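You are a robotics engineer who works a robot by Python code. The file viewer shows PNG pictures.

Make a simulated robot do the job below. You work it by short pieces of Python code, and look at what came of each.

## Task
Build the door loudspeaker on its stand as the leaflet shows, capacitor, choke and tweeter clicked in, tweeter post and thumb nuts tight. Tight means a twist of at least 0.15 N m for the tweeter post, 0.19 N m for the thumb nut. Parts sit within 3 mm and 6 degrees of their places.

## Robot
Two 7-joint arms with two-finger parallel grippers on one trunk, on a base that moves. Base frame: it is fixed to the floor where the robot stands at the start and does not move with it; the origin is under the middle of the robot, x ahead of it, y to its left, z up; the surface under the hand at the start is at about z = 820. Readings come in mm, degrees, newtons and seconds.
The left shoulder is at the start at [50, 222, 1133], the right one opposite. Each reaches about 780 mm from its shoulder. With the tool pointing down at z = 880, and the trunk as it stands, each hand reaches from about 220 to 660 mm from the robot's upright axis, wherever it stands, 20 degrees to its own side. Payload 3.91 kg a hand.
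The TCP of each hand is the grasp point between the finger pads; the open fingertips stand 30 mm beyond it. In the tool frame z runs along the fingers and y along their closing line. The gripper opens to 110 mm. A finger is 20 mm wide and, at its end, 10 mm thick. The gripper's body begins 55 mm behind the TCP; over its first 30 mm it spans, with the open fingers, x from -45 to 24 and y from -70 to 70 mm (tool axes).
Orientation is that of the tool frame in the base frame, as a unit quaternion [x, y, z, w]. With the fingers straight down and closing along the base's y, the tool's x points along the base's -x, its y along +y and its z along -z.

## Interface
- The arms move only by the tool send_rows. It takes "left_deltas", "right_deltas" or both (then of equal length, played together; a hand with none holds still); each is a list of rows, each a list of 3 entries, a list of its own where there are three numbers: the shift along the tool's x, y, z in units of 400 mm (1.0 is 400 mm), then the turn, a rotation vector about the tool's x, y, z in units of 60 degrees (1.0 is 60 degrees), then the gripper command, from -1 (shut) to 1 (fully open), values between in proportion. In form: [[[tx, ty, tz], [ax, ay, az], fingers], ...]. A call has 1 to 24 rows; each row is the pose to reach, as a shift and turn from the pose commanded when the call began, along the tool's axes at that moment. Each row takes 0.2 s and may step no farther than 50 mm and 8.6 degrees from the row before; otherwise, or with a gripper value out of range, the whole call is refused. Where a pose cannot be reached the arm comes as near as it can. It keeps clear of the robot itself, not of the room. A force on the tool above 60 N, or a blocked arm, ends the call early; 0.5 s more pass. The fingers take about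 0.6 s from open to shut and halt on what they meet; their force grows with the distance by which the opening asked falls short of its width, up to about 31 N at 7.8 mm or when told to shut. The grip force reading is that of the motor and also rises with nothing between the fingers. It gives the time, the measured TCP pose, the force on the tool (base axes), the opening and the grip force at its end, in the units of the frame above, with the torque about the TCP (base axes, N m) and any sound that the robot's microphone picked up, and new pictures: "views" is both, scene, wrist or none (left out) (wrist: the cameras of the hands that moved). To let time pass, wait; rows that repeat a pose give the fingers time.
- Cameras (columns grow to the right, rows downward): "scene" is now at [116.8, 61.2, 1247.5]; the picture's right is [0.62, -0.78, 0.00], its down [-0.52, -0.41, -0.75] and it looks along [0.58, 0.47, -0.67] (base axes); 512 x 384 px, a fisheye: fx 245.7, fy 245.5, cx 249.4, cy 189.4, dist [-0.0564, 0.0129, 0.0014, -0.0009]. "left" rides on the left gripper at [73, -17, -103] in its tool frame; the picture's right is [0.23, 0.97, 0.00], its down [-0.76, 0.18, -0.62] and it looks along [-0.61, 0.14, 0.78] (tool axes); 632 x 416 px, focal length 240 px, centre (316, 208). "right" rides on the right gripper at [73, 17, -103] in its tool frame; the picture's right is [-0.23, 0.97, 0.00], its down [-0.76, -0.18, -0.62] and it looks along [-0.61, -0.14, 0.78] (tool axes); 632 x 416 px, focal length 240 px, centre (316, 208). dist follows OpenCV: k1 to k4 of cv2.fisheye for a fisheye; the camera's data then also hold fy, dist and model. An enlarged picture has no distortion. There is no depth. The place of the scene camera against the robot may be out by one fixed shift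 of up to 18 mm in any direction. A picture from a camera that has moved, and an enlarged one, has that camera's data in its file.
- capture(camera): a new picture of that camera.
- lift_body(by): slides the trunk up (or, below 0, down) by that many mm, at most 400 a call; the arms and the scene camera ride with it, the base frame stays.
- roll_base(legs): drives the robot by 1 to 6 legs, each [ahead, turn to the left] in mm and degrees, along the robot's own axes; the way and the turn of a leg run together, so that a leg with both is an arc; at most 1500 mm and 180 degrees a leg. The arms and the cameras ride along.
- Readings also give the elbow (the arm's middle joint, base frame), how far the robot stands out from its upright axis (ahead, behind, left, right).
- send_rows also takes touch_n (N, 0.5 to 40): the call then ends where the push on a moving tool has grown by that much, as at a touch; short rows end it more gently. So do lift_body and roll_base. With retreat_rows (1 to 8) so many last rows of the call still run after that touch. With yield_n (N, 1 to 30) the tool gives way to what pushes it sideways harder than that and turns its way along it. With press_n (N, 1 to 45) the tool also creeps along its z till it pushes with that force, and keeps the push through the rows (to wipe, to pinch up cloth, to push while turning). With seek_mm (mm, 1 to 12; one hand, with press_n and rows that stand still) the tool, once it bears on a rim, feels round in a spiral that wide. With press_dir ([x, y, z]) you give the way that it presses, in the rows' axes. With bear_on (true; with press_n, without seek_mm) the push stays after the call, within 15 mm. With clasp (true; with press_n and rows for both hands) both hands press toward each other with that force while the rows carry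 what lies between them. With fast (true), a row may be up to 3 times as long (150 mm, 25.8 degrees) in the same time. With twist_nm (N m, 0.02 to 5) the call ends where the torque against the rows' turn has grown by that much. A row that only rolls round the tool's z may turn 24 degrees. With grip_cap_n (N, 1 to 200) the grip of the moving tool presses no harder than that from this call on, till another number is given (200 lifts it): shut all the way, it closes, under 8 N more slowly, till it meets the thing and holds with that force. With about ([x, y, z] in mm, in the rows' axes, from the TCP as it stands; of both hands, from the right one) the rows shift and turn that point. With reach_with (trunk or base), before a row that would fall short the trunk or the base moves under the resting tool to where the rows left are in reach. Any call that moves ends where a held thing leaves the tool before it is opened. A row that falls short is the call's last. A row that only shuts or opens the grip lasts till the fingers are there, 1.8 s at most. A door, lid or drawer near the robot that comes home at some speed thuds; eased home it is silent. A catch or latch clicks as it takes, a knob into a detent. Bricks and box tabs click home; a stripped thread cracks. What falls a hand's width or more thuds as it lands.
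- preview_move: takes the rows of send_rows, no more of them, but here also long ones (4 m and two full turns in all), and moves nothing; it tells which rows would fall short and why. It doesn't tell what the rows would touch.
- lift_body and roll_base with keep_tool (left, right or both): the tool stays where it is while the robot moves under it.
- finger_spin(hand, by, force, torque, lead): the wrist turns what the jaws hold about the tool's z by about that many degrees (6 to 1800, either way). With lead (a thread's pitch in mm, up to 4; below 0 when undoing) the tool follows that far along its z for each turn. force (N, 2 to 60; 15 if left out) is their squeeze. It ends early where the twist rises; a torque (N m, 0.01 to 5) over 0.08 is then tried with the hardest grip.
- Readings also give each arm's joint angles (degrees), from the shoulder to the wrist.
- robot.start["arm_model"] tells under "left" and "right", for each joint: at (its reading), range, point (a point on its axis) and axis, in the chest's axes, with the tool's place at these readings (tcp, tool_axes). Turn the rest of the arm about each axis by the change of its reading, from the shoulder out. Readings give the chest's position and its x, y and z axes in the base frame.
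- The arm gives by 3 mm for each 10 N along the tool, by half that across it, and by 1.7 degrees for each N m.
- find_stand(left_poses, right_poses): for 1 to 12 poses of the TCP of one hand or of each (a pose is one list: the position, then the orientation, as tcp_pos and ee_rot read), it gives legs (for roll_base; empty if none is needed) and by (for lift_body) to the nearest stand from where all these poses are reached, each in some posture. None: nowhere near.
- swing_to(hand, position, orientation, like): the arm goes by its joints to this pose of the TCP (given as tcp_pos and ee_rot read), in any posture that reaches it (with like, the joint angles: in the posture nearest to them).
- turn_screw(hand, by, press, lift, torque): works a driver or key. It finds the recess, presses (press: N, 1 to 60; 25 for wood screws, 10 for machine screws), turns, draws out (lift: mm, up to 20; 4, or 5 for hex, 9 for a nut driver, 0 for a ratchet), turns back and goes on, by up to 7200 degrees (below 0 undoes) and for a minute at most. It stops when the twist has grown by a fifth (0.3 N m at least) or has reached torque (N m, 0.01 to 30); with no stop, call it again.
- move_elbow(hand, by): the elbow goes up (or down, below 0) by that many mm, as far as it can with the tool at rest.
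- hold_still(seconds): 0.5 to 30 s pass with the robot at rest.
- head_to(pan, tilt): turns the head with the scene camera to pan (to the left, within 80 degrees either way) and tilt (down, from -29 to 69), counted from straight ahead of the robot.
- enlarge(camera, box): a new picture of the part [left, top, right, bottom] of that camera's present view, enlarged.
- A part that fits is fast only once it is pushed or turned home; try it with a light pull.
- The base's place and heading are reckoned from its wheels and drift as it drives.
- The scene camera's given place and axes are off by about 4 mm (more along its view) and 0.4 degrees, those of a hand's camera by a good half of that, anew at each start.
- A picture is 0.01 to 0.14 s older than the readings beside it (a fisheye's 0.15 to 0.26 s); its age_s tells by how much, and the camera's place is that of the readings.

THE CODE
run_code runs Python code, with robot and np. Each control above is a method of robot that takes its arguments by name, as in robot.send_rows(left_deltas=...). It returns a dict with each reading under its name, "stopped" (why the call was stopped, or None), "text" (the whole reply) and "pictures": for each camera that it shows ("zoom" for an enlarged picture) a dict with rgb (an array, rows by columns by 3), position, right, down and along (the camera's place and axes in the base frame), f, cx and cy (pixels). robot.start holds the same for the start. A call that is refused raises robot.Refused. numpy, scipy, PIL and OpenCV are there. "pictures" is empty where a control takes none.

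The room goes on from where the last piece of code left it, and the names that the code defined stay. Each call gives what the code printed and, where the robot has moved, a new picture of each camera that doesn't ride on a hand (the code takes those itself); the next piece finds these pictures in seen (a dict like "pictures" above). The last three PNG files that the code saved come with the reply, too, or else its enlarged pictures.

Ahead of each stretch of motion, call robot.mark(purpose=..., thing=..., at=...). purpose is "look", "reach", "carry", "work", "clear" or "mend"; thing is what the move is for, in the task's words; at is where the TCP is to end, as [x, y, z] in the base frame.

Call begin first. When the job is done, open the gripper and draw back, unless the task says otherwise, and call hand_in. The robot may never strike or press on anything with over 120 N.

Request:
begin()

```text
The code runs in /workdir/runs/start0.
clock: 0.0
left_tcp_pos: [301.6, 442.0, 1128.7]
left_ee_rot: [0.0, 1.0, 0.0, 0.0]
left_wrist_force: [0.3, 0.5, 0.9]
left_torque: [0.01, 0.02, 0.0]
left_grip_width: 110.0
left_gripper_force: 0.0
left_joint angles: [21.1, 110.2, 0.4, 106.3, 115.2, -105.1, 15.9]
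left_elbow: [30.9, 502.0, 1235.2]
right_tcp_pos: [394.5, 78.8, 1118.8]
right_ee_rot: [0.0, 1.0, 0.0, 0.0]
right_wrist_force: [0.9, 0.6, -0.5]
right_torque: [0.02, 0.01, 0.01]
right_grip_width: 109.8
right_gripper_force: 0.0
right_joint angles: [104.5, -2.9, -73.5, 74.6, -79.6, 108.6, -98.7]
right_elbow: [335.8, -186.6, 1213.2]
trunk travel left (down, up): [-375.0, 107.0]
robot x, y, heading: [0.0, 3.8, -0.2]
stands out: [441.0, 293.0, 567.0, 293.0]
chest position: [0.1, -0.9, 1132.4]
chest axes: [[1.0, 0.0, 0.0], [0.0, 1.0, 0.0], [0.0, 0.0, 1.0]]
head pan, tilt: [38.5, 41.7]
at 0 s; pictures: scene
```

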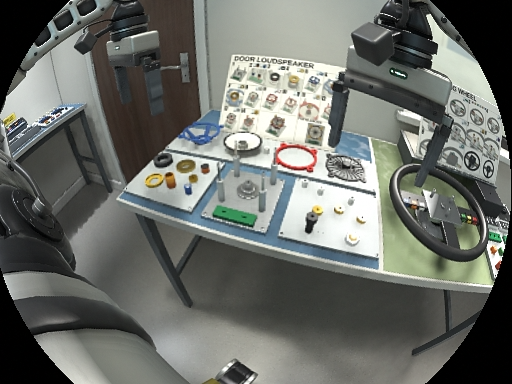

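```python
import json
print({k:v for k,v in robot.start.items() if k not in('pictures','text')})
from PIL import Image
def save(p,name):
    Image.fromarray(np.asarray(p['rgb']).astype('uint8')).save(name)
r=robot.enlarge(camera='scene',box=[215,45,345,150]); p=r['pictures']['zoom']; print(p['rgb'].shape,{k:v for k,v in p.items() if k!='rgb'}); save(p,'a.png')
r=robot.enlarge(camera='scene',box=[115,110,285,240]); save(r['pictures']['zoom'],'b.png')
r=robot.enlarge(camera='scene',box=[250,130,400,260]); save(r['pictures']['zoom'],'c.png')
```

```text
{'stopped': None, 'clock': 0.0, 'left_tcp_pos': [301.6, 442.0, 1128.7], 'left_ee_rot': [0.0, 1.0, 0.0, 0.0], 'left_wrist_force': [0.3, 0.5, 0.9], 'left_torque': [0.01, 0.02, 0.0], 'left_grip_width': 110.0, 'left_gripper_force': 0.0, 'left_joint angles': [21.1, 110.2, 0.4, 106.3, 115.2, -105.1, 15.9], 'left_elbow': [30.9, 502.0, 1235.2], 'right_tcp_pos': [394.5, 78.8, 1118.8], 'right_ee_rot': [0.0, 1.0, 0.0, 0.0], 'right_wrist_force': [0.9, 0.6, -0.5], 'right_torque': [0.02, 0.01, 0.01], 'right_grip_width': 109.8, 'right_gripper_force': 0.0, 'right_joint angles': [104.5, -2.9, -73.5, 74.6, -79.6, 108.6, -98.7], 'right_elbow': [335.8, -186.6, 1213.2], 'trunk travel left (down, up)': [-375.0, 107.0], 'robot x, y, heading': [0.0, 3.8, -0.2], 'stands out': [441.0, 293.0, 567.0, 293.0], 'chest position': [0.1, -0.9, 1132.4], 'chest axes': [[1.0, 0.0, 0.0], [0.0, 1.0, 0.0], [0.0, 0.0, 1.0]], 'head pan, tilt': [38.5, 41.7], 'arm_model': {'left': {'at': [21.05, 110.22, 0.35, 106.27, 115.23, -105.05, 15.92], 'range': [[-66.0, 170.0], [-23.0, 147.0], [-147.0, 147.0], [2.0, 144.0], [-164.0, 164.0], [-115.0, 115.0], [-172.0, 172.0]], 'point': [[50.0, 157.8, 0.0], [50.0, 222.2, 0.0], [38.9, 306.0, 28.8], [31.7, 501.5, 103.3], [120.1, 495.1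, 135.4], [302.0, 443.2, 186.3], [302.0, 443.2, 131.3]], 'axis': [[0.0, -1.0, 0.0], [0.9333, 0.0, 0.3592], [0.1241, -0.9384, -0.3225], [0.3428, 0.3456, -0.8735], [-0.9287, 0.2649, -0.2597], [-0.2743, -0.9617, -0.0001], [0.0, -0.0001, 1.0]], 'slides': [False, False, False, False, False, False, False], 'tcp': [302.0, 443.2, -3.7], 'tool_axes': [[-1.0, 0.0, 0.0], [0.0, 1.0, 0.0001], [0.0, 0.0001, -1.0]]}, 'right': {'at': [104.48, -2.92, -73.54, 74.56, -79.62, 108.61, -98.66], 'range': [[-66.0, 170.0], [-23.0, 147.0], [-147.0, 147.0], [2.0, 144.0], [-164.0, 164.0], [-115.0, 115.0], [-172.0, 172.0]], 'point': [[50.0, -157.8, 0.0], [50.0, -222.2, 0.0], [136.3, -217.7, 22.3], [335.4, -187.9, 79.6], [367.9, -105.7, 112.4], [396.0, 77.8, 174.9], [396.0, 77.8, 119.9]], 'axis': [[0.0, -1.0, 0.0], [0.2501, 0.0, -0.9682], [0.967, 0.051, 0.2498], [-0.2258, -0.283, 0.9321], [0.1434, 0.9368, 0.3192], [-0.9885, 0.1514, -0.0003], [0.0003, 0.0, -1.0]], 'slides': [False, False, False, False, False, False, False], 'tcp': [396.0, 77.8, -15.1], 'tool_axes': [[-1.0, 0.0009, -0.0003], [0.0009, 1.0, 0.0], [0.0003, 0.0, -1.0]]}}}
(512, 512, 3) {'position': array([ 116.8,   61.2, 1247.5]), 'right': array([ 0.6231, -0.7821,  0.    ]), 'down': array([-0.5203, -0.4145, -0.7466]), 'along': array([ 0.584 ,  0.4652, -0.6652]), 'f': 784.9, 'cx': 128.7, 'cy': 609.4, 'age_s': 0.2}
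at 0 s; pictures: a.png, b.png, c.png
```

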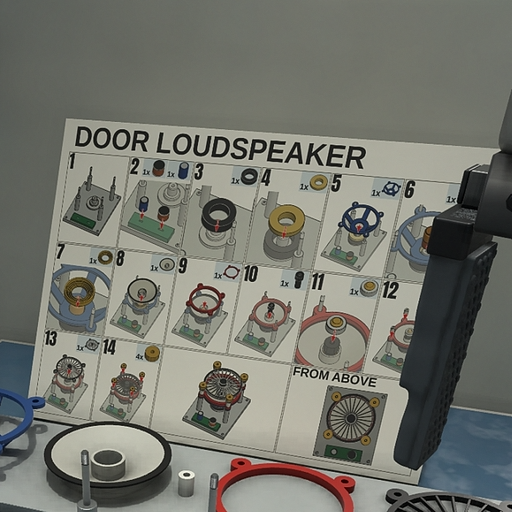

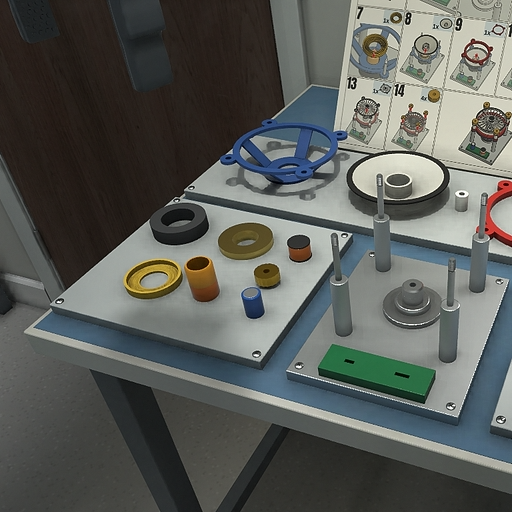

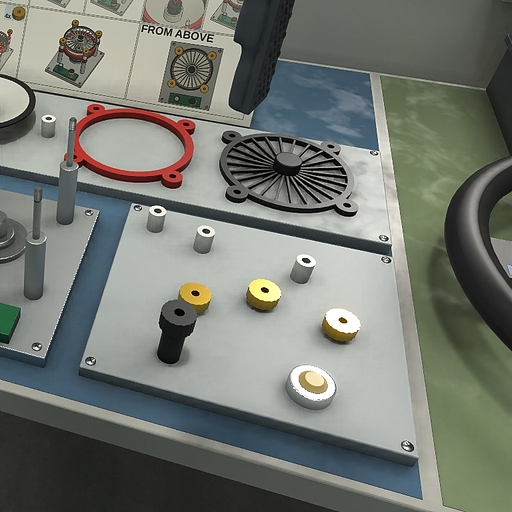

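```python
def zoom(cam,box,name=None):
    r=robot.enlarge(camera=cam,box=box); p=r['pictures']['zoom']
    if name: save(p,name)
    return p
def up(p,name,s=2):
    im=Image.fromarray(np.asarray(p['rgb']).astype('uint8')); im=im.resize((int(im.width*s),int(im.height*s)),Image.LANCZOS); im.save(name)
up(zoom('scene',[224,58,284,112]),'a.png')
up(zoom('scene',[275,62,335,122]),'b.png')
up(zoom('scene',[218,98,278,148]),'c.png')
```

```text
at 0 s; pictures: a.png, b.png, c.png
```

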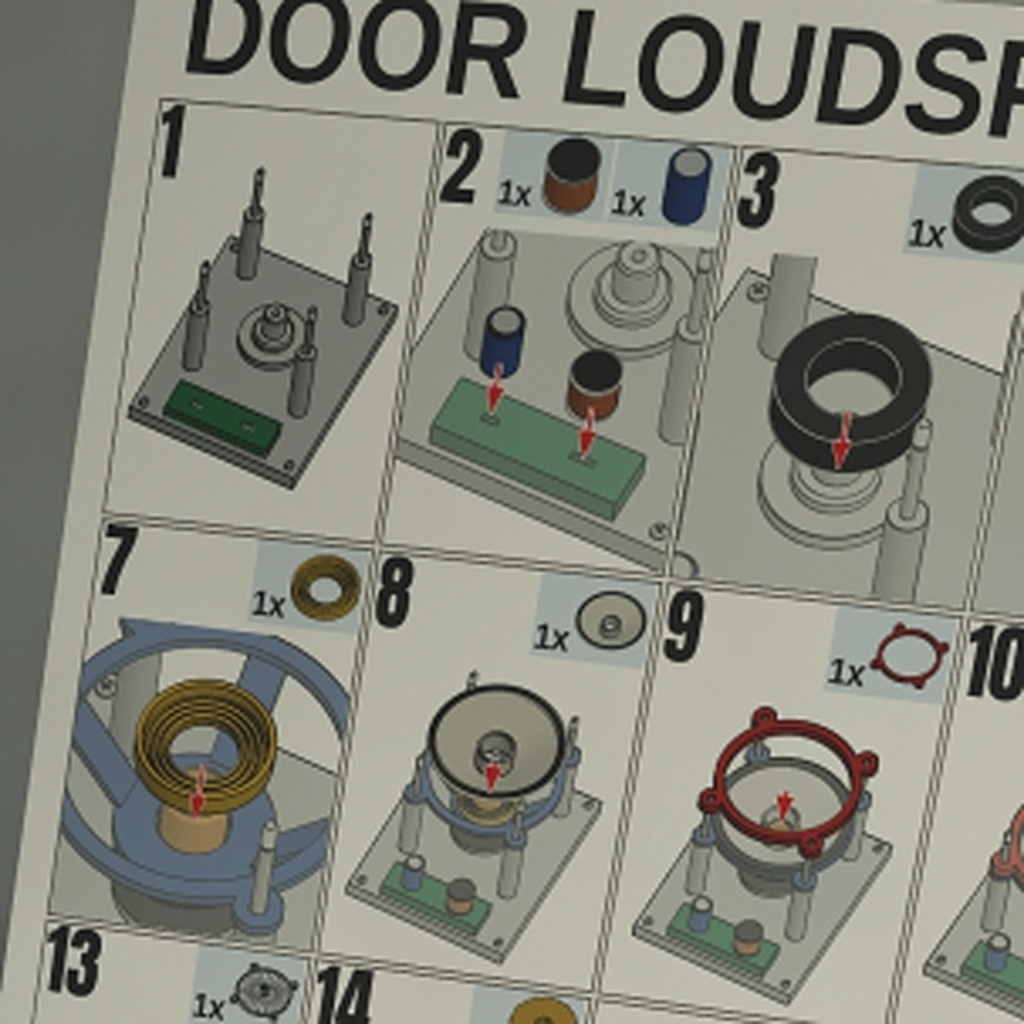

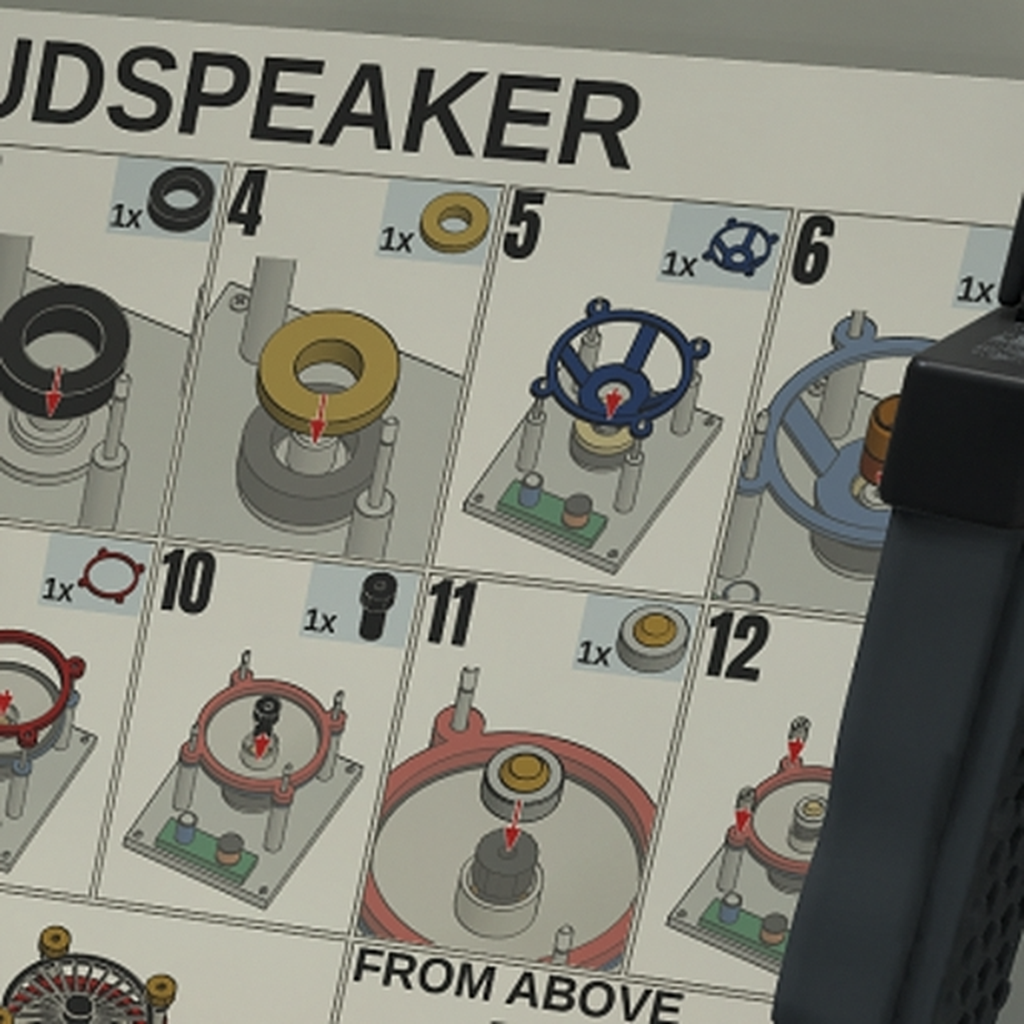

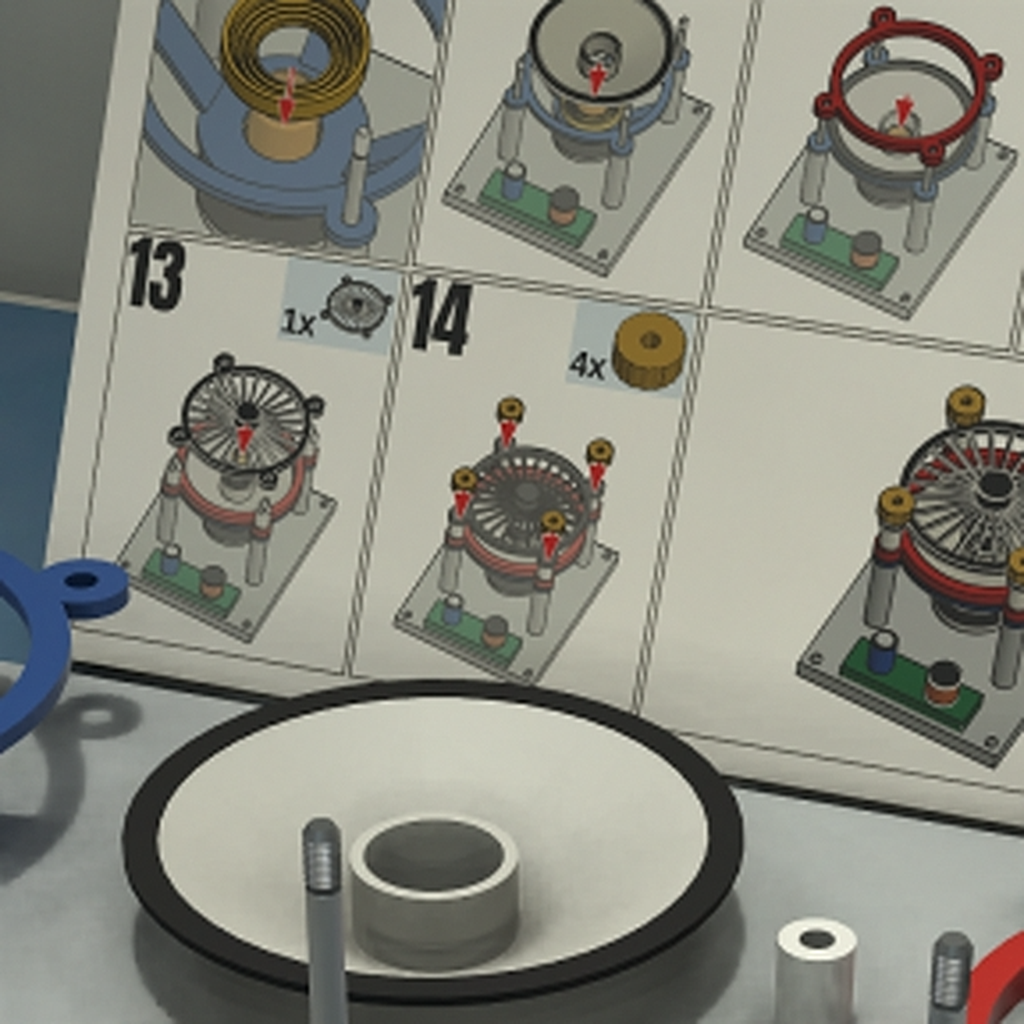

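```python
up(zoom('scene',[262,95,332,152]),'a.png')
pl=robot.capture(camera='left')['pictures']['left']; up(pl,'b.png',1.5)
pr=robot.capture(camera='right')['pictures']['right']; up(pr,'c.png',1.5)
print({k:v for k,v in pl.items() if k!='rgb'})
print({k:v for k,v in pr.items() if k!='rgb'})
```

```text
{'position': array([ 228.5,  426. , 1233. ]), 'right': array([-2.262e-01,  9.740e-01,  2.000e-04]), 'down': array([0.762 , 0.1768, 0.623 ]), 'along': array([ 0.6068,  0.1411, -0.7822]), 'f': 239.7, 'cx': 316.0, 'cy': 208.0, 'age_s': 0.032}
{'position': array([ 322.9,   94.7, 1220.9]), 'right': array([2.281e-01, 9.736e-01, 8.000e-04]), 'down': array([ 0.7611, -0.1788,  0.6235]), 'along': array([ 0.6072, -0.1416, -0.7818]), 'f': 239.7, 'cx': 316.0, 'cy': 208.0, 'age_s': 0.022}
at 0 s; pictures: a.png, b.png, c.png
```

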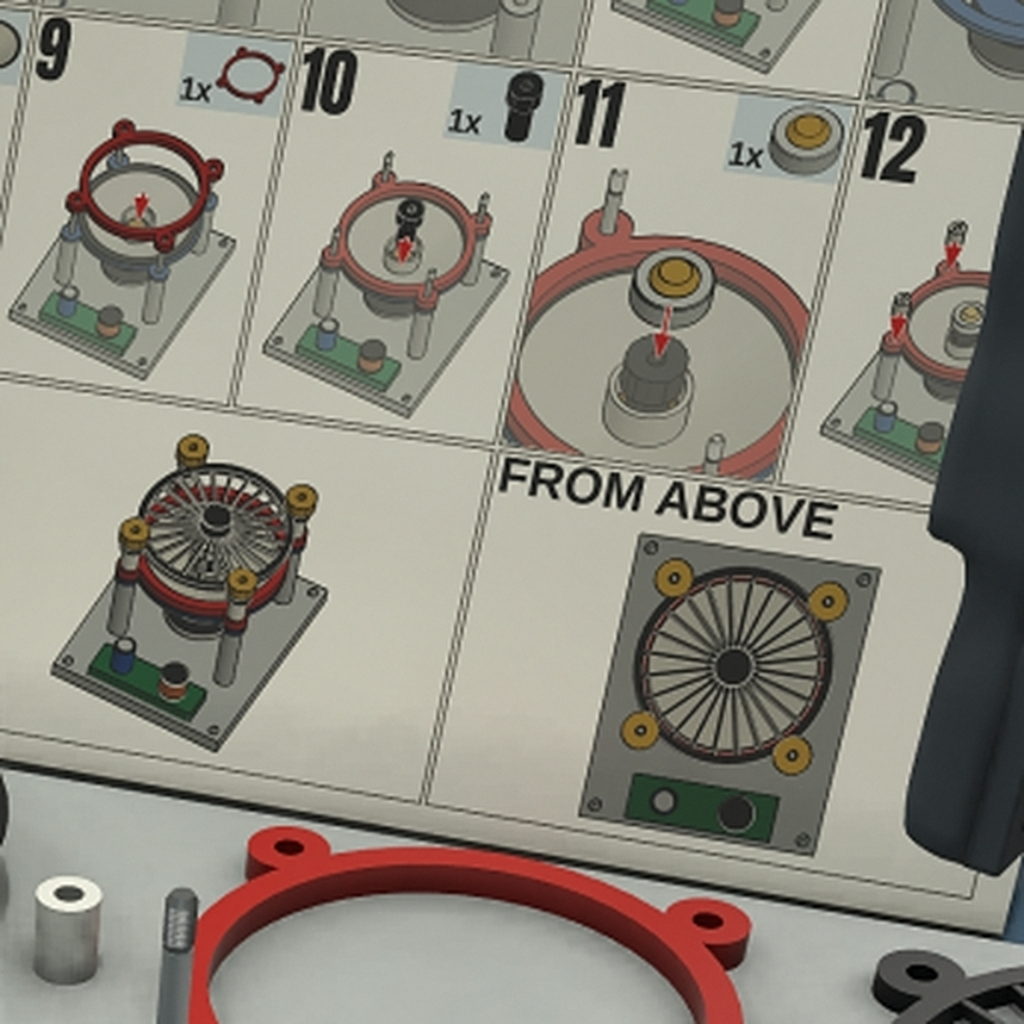

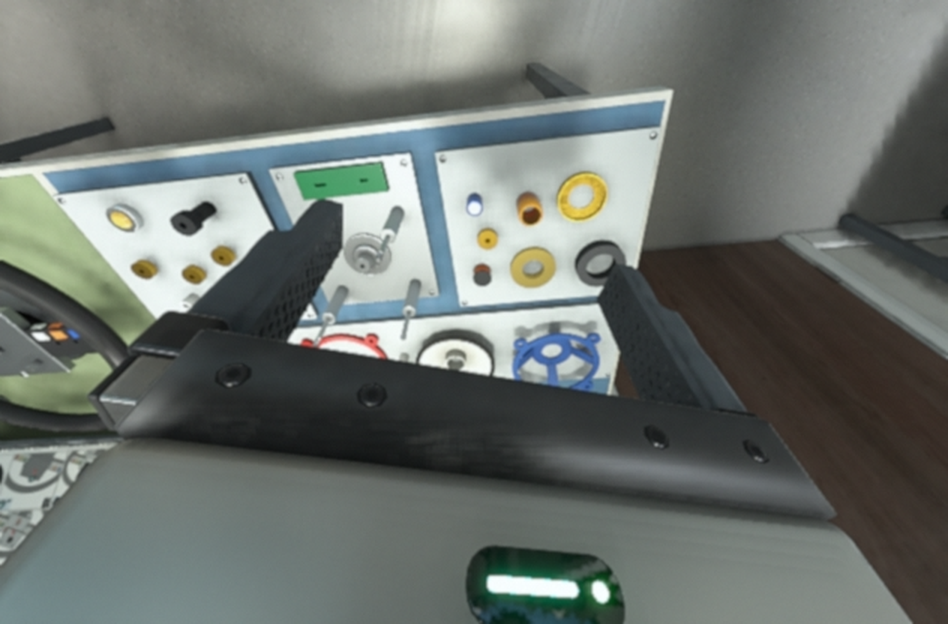

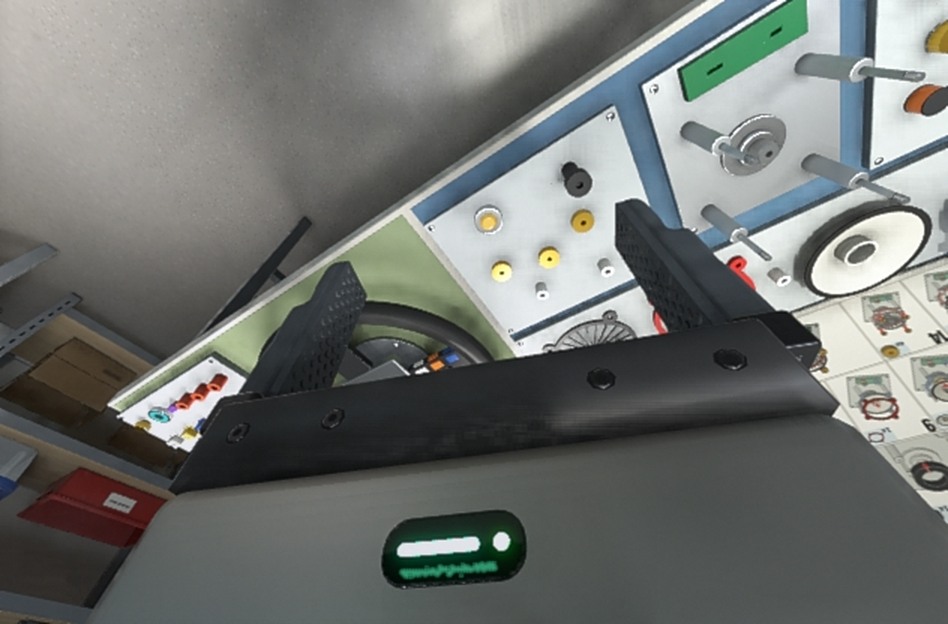

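```python
Z={}
Z['s_left']=zoom('scene',[140,145,220,205]); up(Z['s_left'],'a.png')
Z['s_stand']=zoom('scene',[200,150,285,235]); up(Z['s_stand'],'b.png')
Z['s_right']=zoom('scene',[295,175,375,255]); up(Z['s_right'],'c.png')
```

```text
at 0 s; pictures: a.png, b.png, c.png
```

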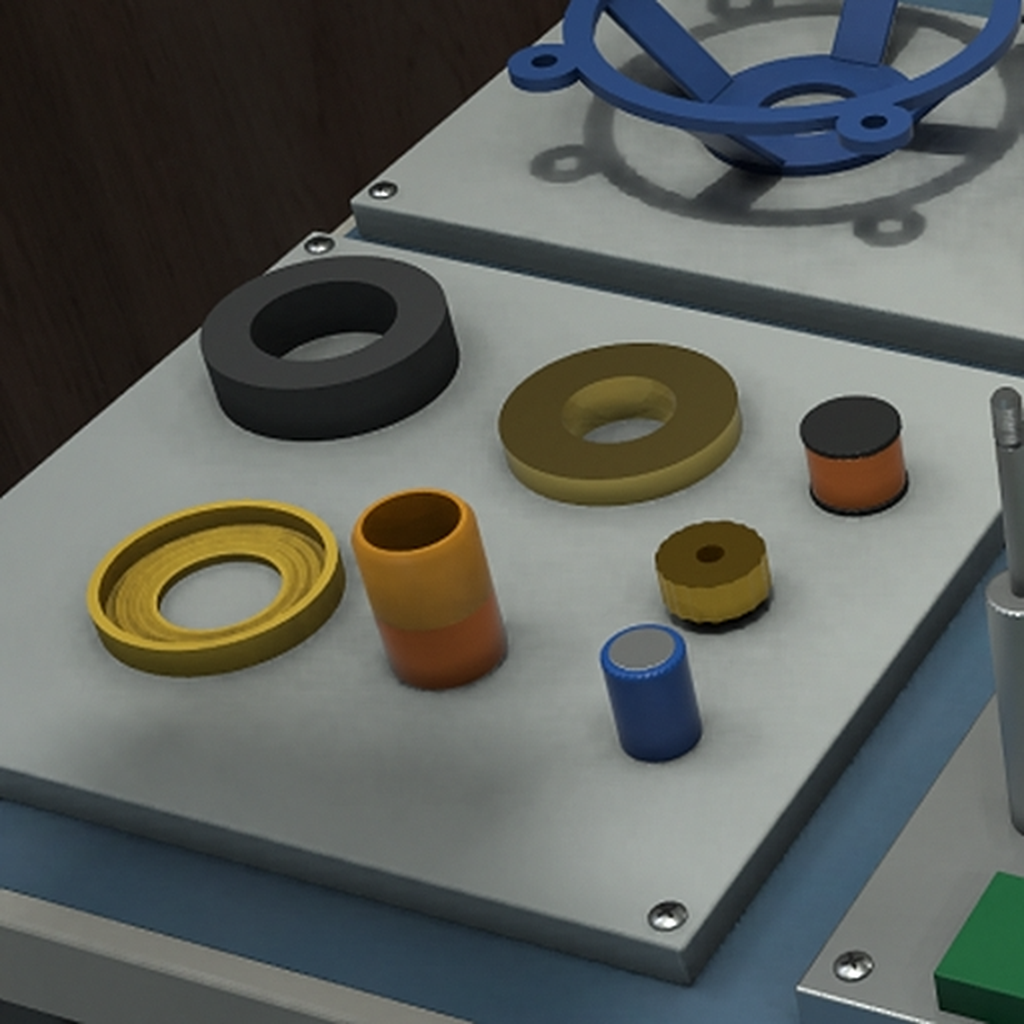

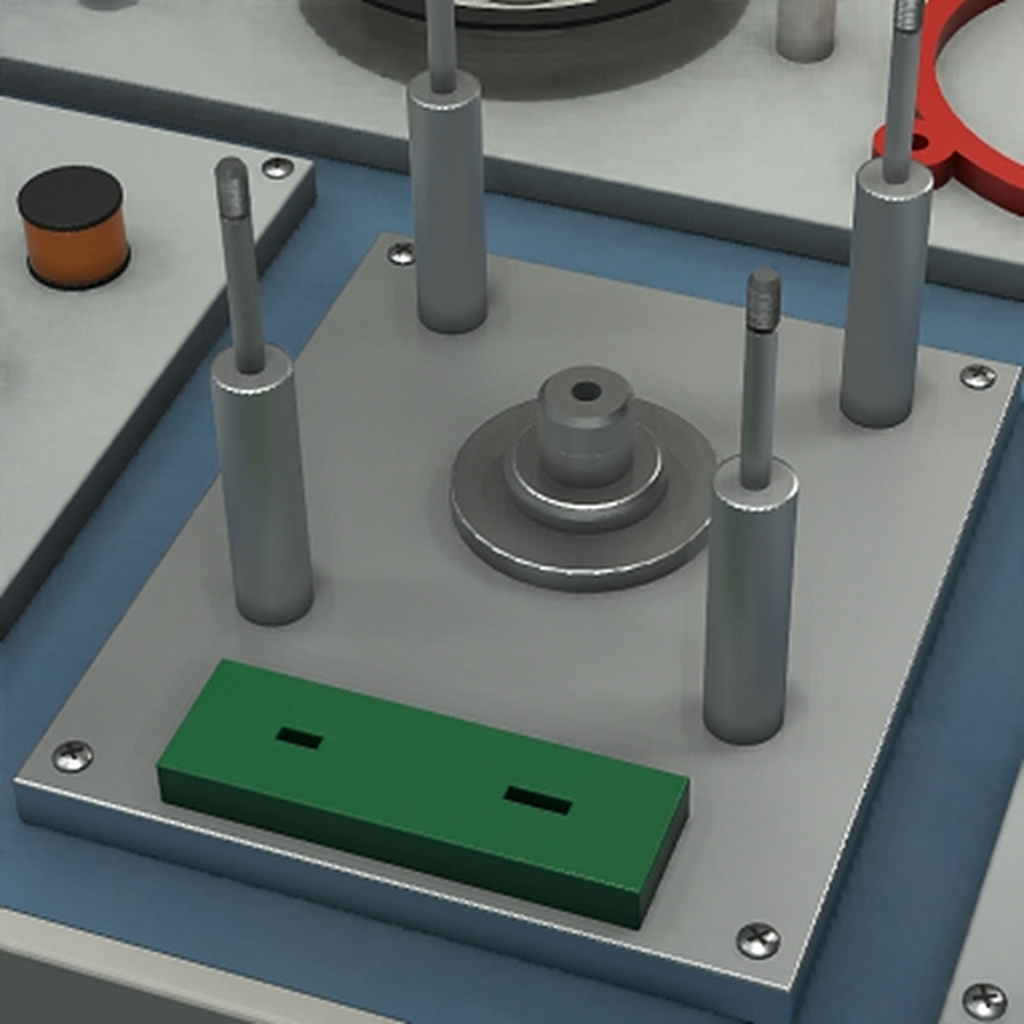

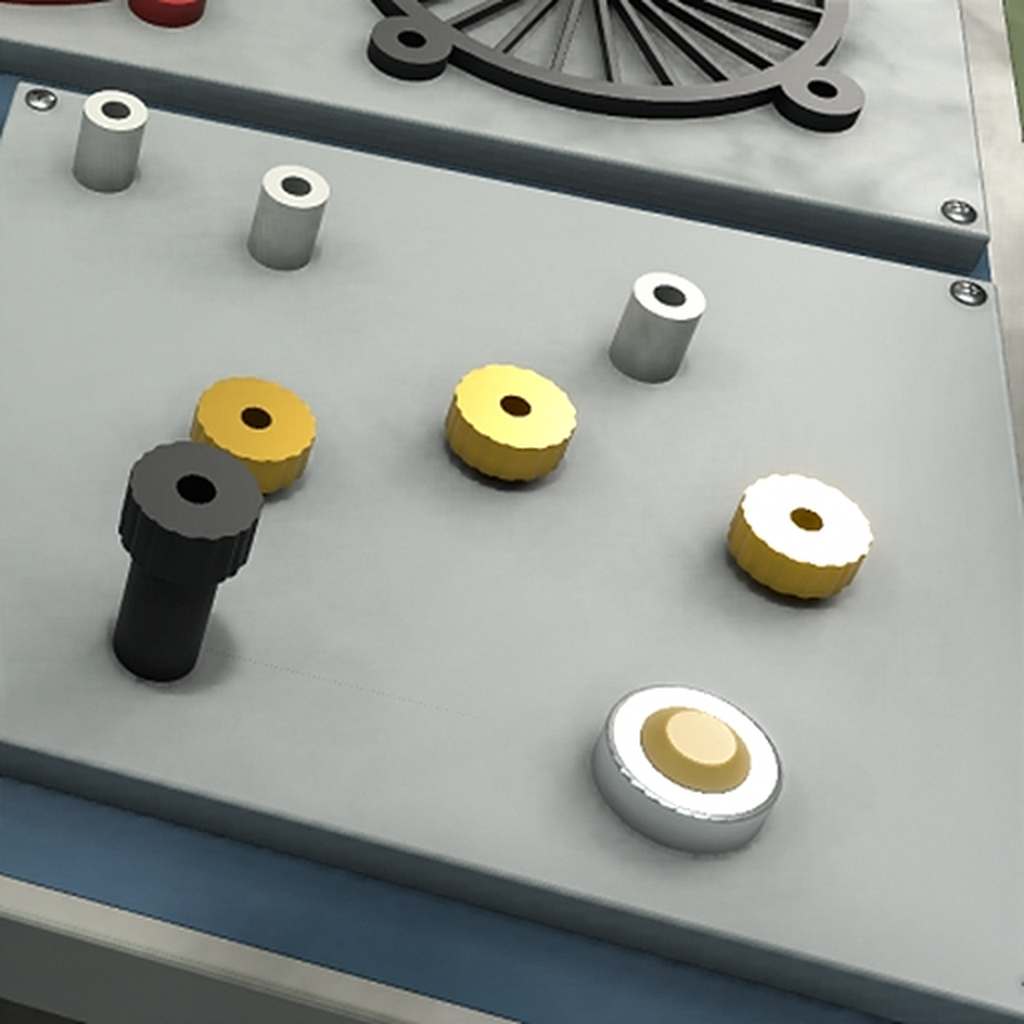

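```python
Z['s_bask']=zoom('scene',[172,108,232,158]); up(Z['s_bask'],'a.png')
Z['s_cone']=zoom('scene',[218,120,278,170]); up(Z['s_cone'],'b.png')
Z['s_ring']=zoom('scene',[270,125,375,195]); up(Z['s_ring'],'c.png')
```

```text
at 0 s; pictures: a.png, b.png, c.png
```

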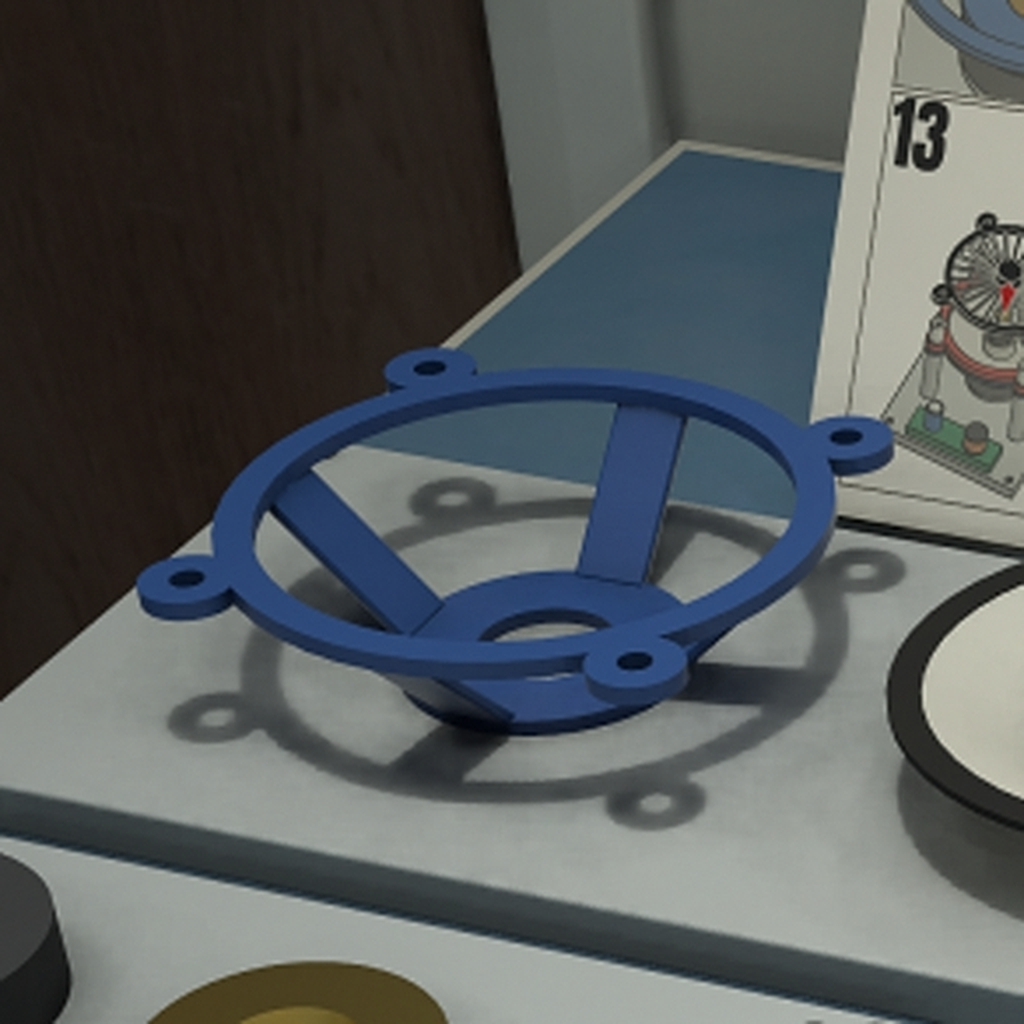

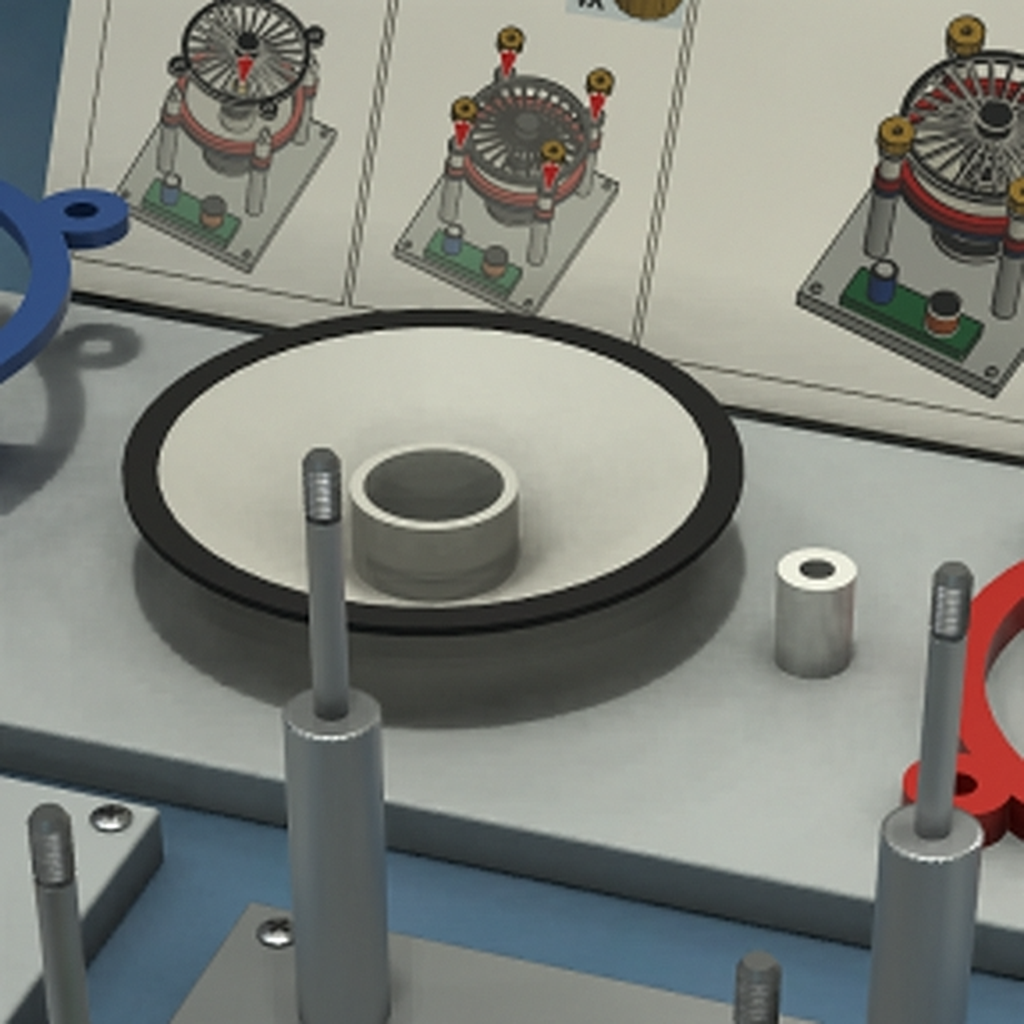

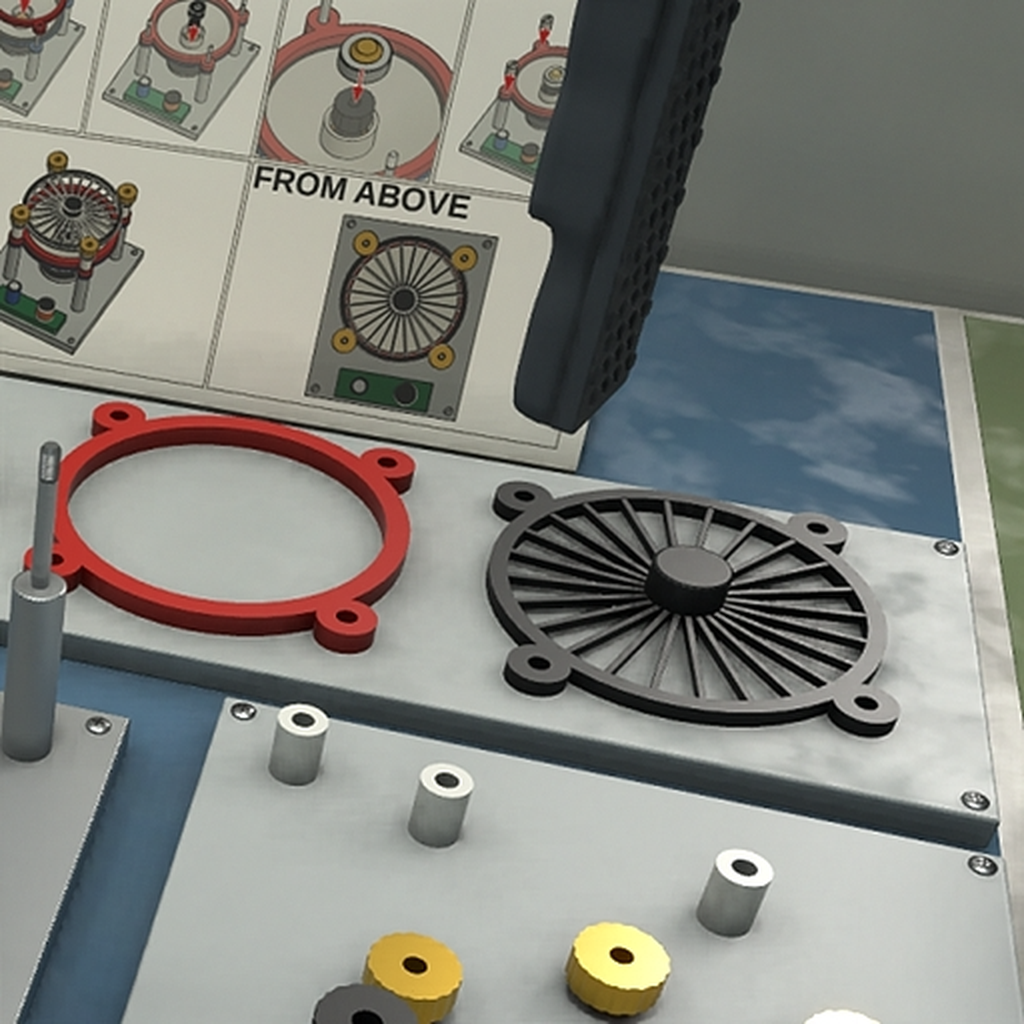

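```python
Z['l_left']=zoom('left',[295,95,425,215]); up(Z['l_left'],'a.png')
Z['l_stand']=zoom('left',[175,95,305,235]); up(Z['l_stand'],'b.png')
Z['r_stand']=zoom('right',[425,0,625,180]); up(Z['r_stand'],'c.png')
```

```text
at 0 s; pictures: a.png, b.png, c.png
```

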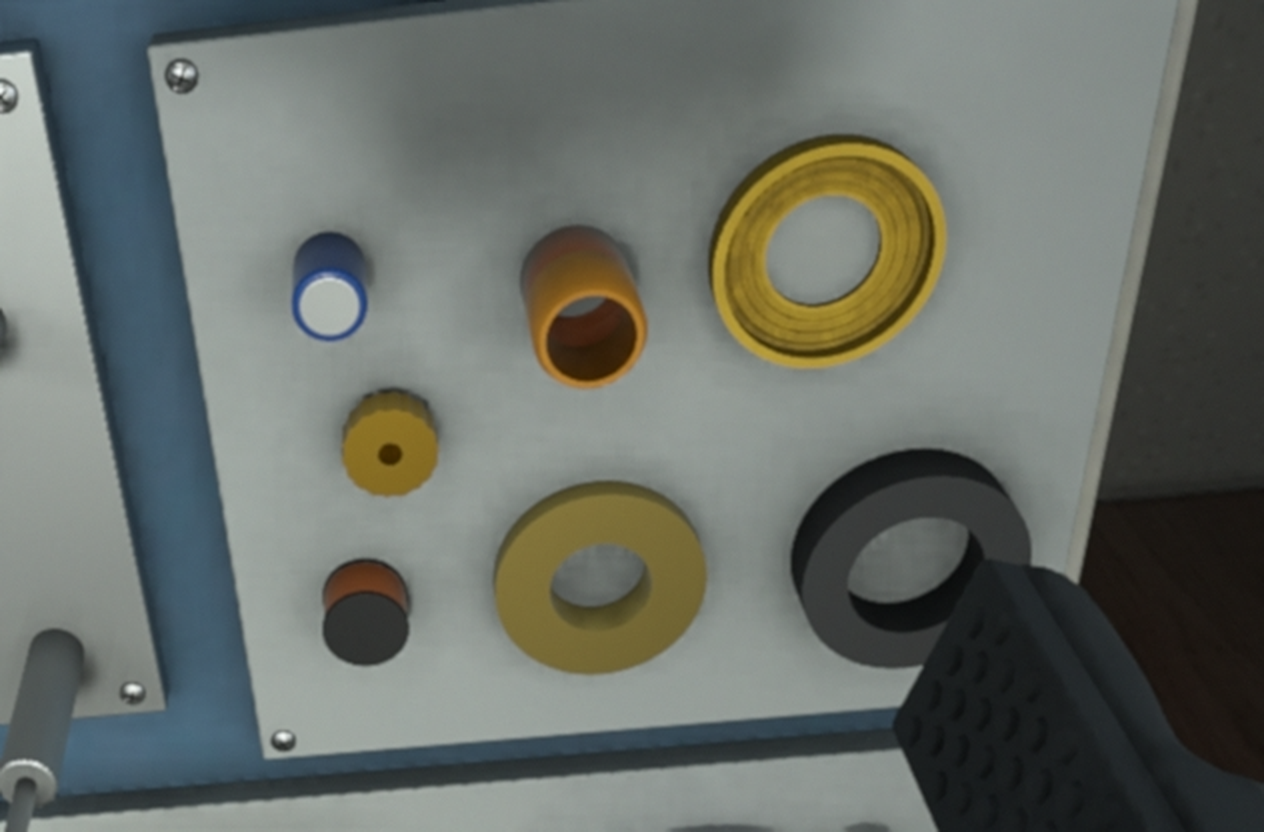

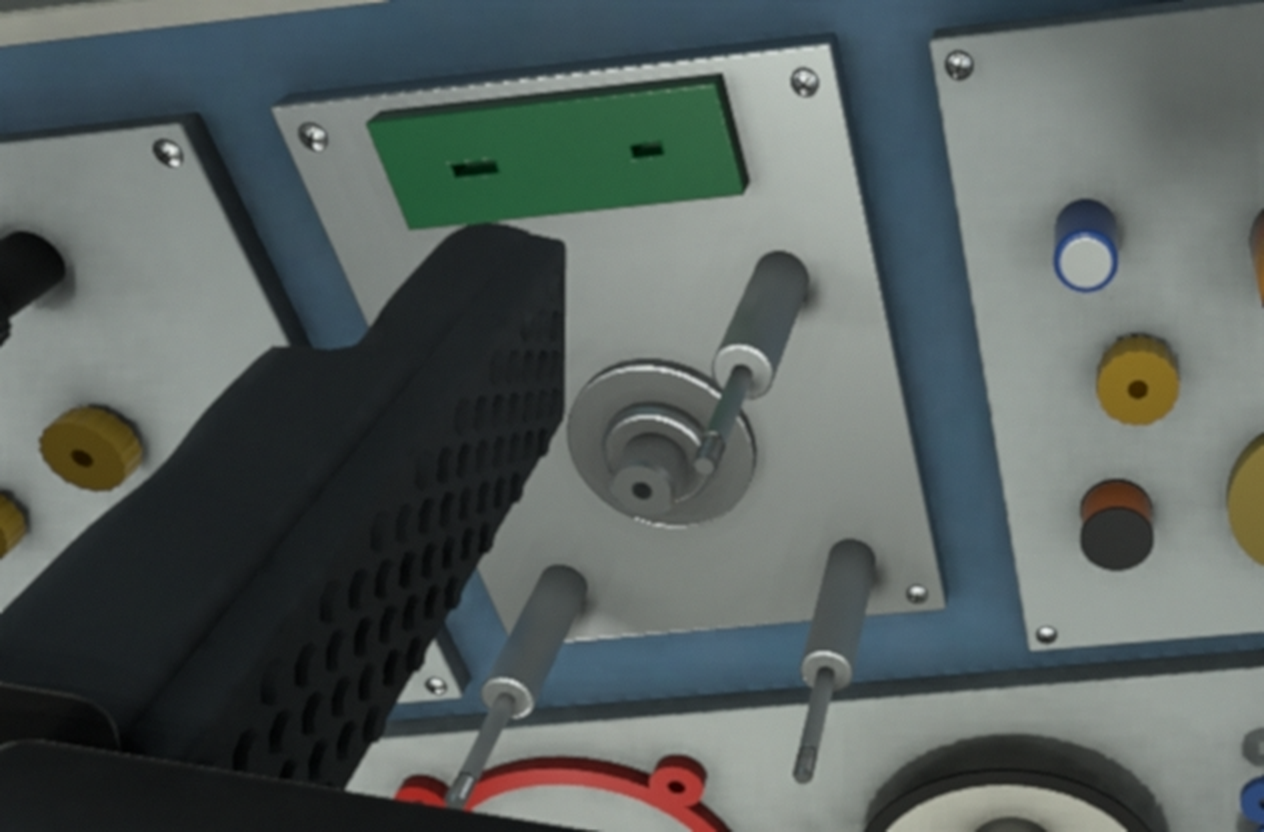

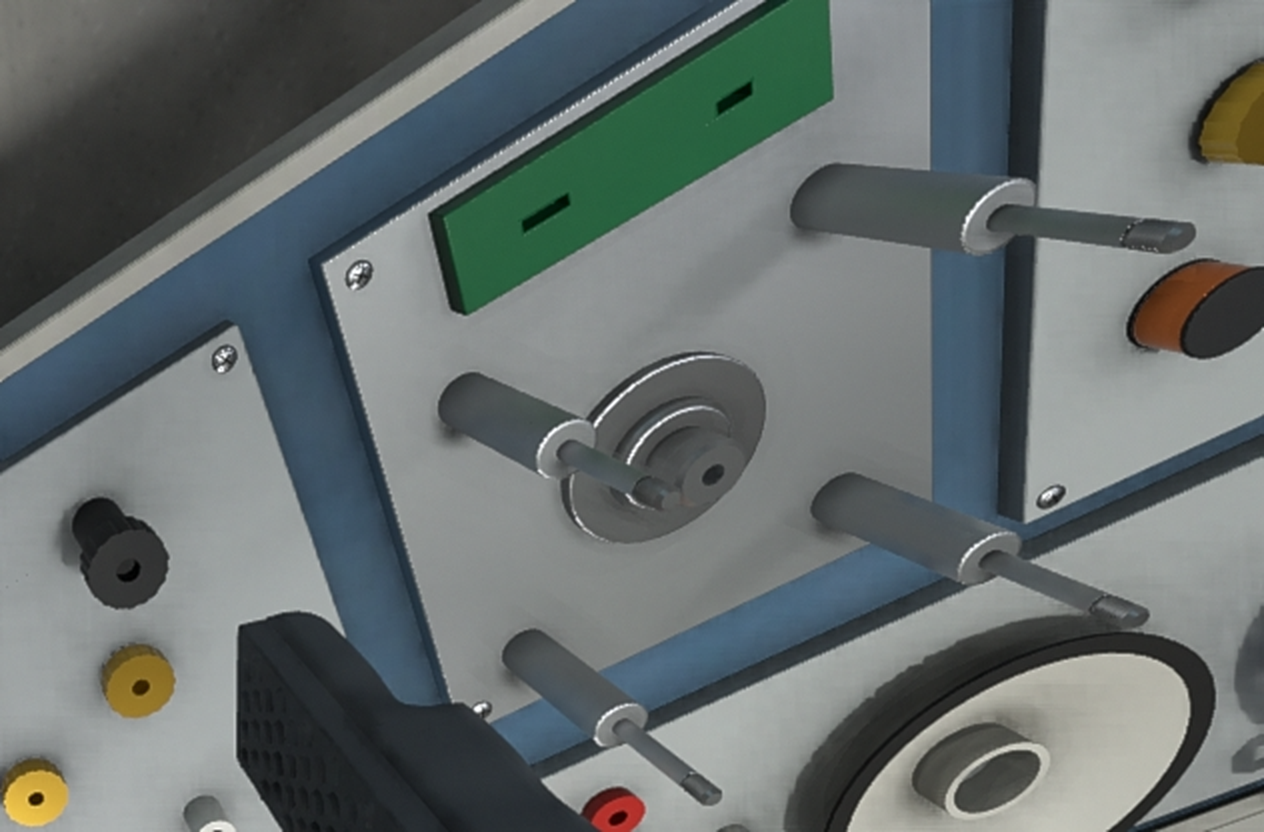

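```python
Z['r_right']=zoom('right',[275,65,445,235]); up(Z['r_right'],'a.png')
Z['l_right']=zoom('left',[30,100,190,220]); up(Z['l_right'],'b.png')
Z['l_back']=zoom('left',[265,195,415,275]); up(Z['l_back'],'c.png')
for k,p in Z.items(): print(k,p['rgb'].shape,p['f'],p['cx'],p['cy'],p['along'])
```

```text
s_left (512, 512, 3) 1384.9 678.9 346.0 [ 0.584   0.4652 -0.6652]
s_stand (512, 512, 3) 1437.0 298.4 236.6 [ 0.584   0.4652 -0.6652]
s_right (512, 512, 3) 1273.3 -239.8 101.2 [ 0.584   0.4652 -0.6652]
s_bask (512, 512, 3) 1882.5 646.4 717.9 [ 0.584   0.4652 -0.6652]
s_cone (512, 512, 3) 1910.0 267.6 612.1 [ 0.584   0.4652 -0.6652]
s_ring (512, 512, 3) 1014.1 -85.7 396.3 [ 0.584   0.4652 -0.6652]
l_left (416, 632, 3) 830.9 163.5 391.7 [ 0.6068  0.1411 -0.7822]
l_stand (416, 632, 3) 712.2 541.8 335.8 [ 0.6068  0.1411 -0.7822]
r_stand (416, 632, 3) 553.9 -98.3 480.7 [ 0.6072 -0.1416 -0.7818]
r_right (416, 632, 3) 586.5 208.3 349.9 [ 0.6072 -0.1416 -0.7818]
l_right (416, 632, 3) 830.9 1030.1 374.4 [ 0.6068  0.1411 -0.7822]
l_back (416, 632, 3) 1009.9 214.9 94.2 [ 0.6068  0.1411 -0.7822]
at 0 s; pictures: a.png, b.png, c.png
```

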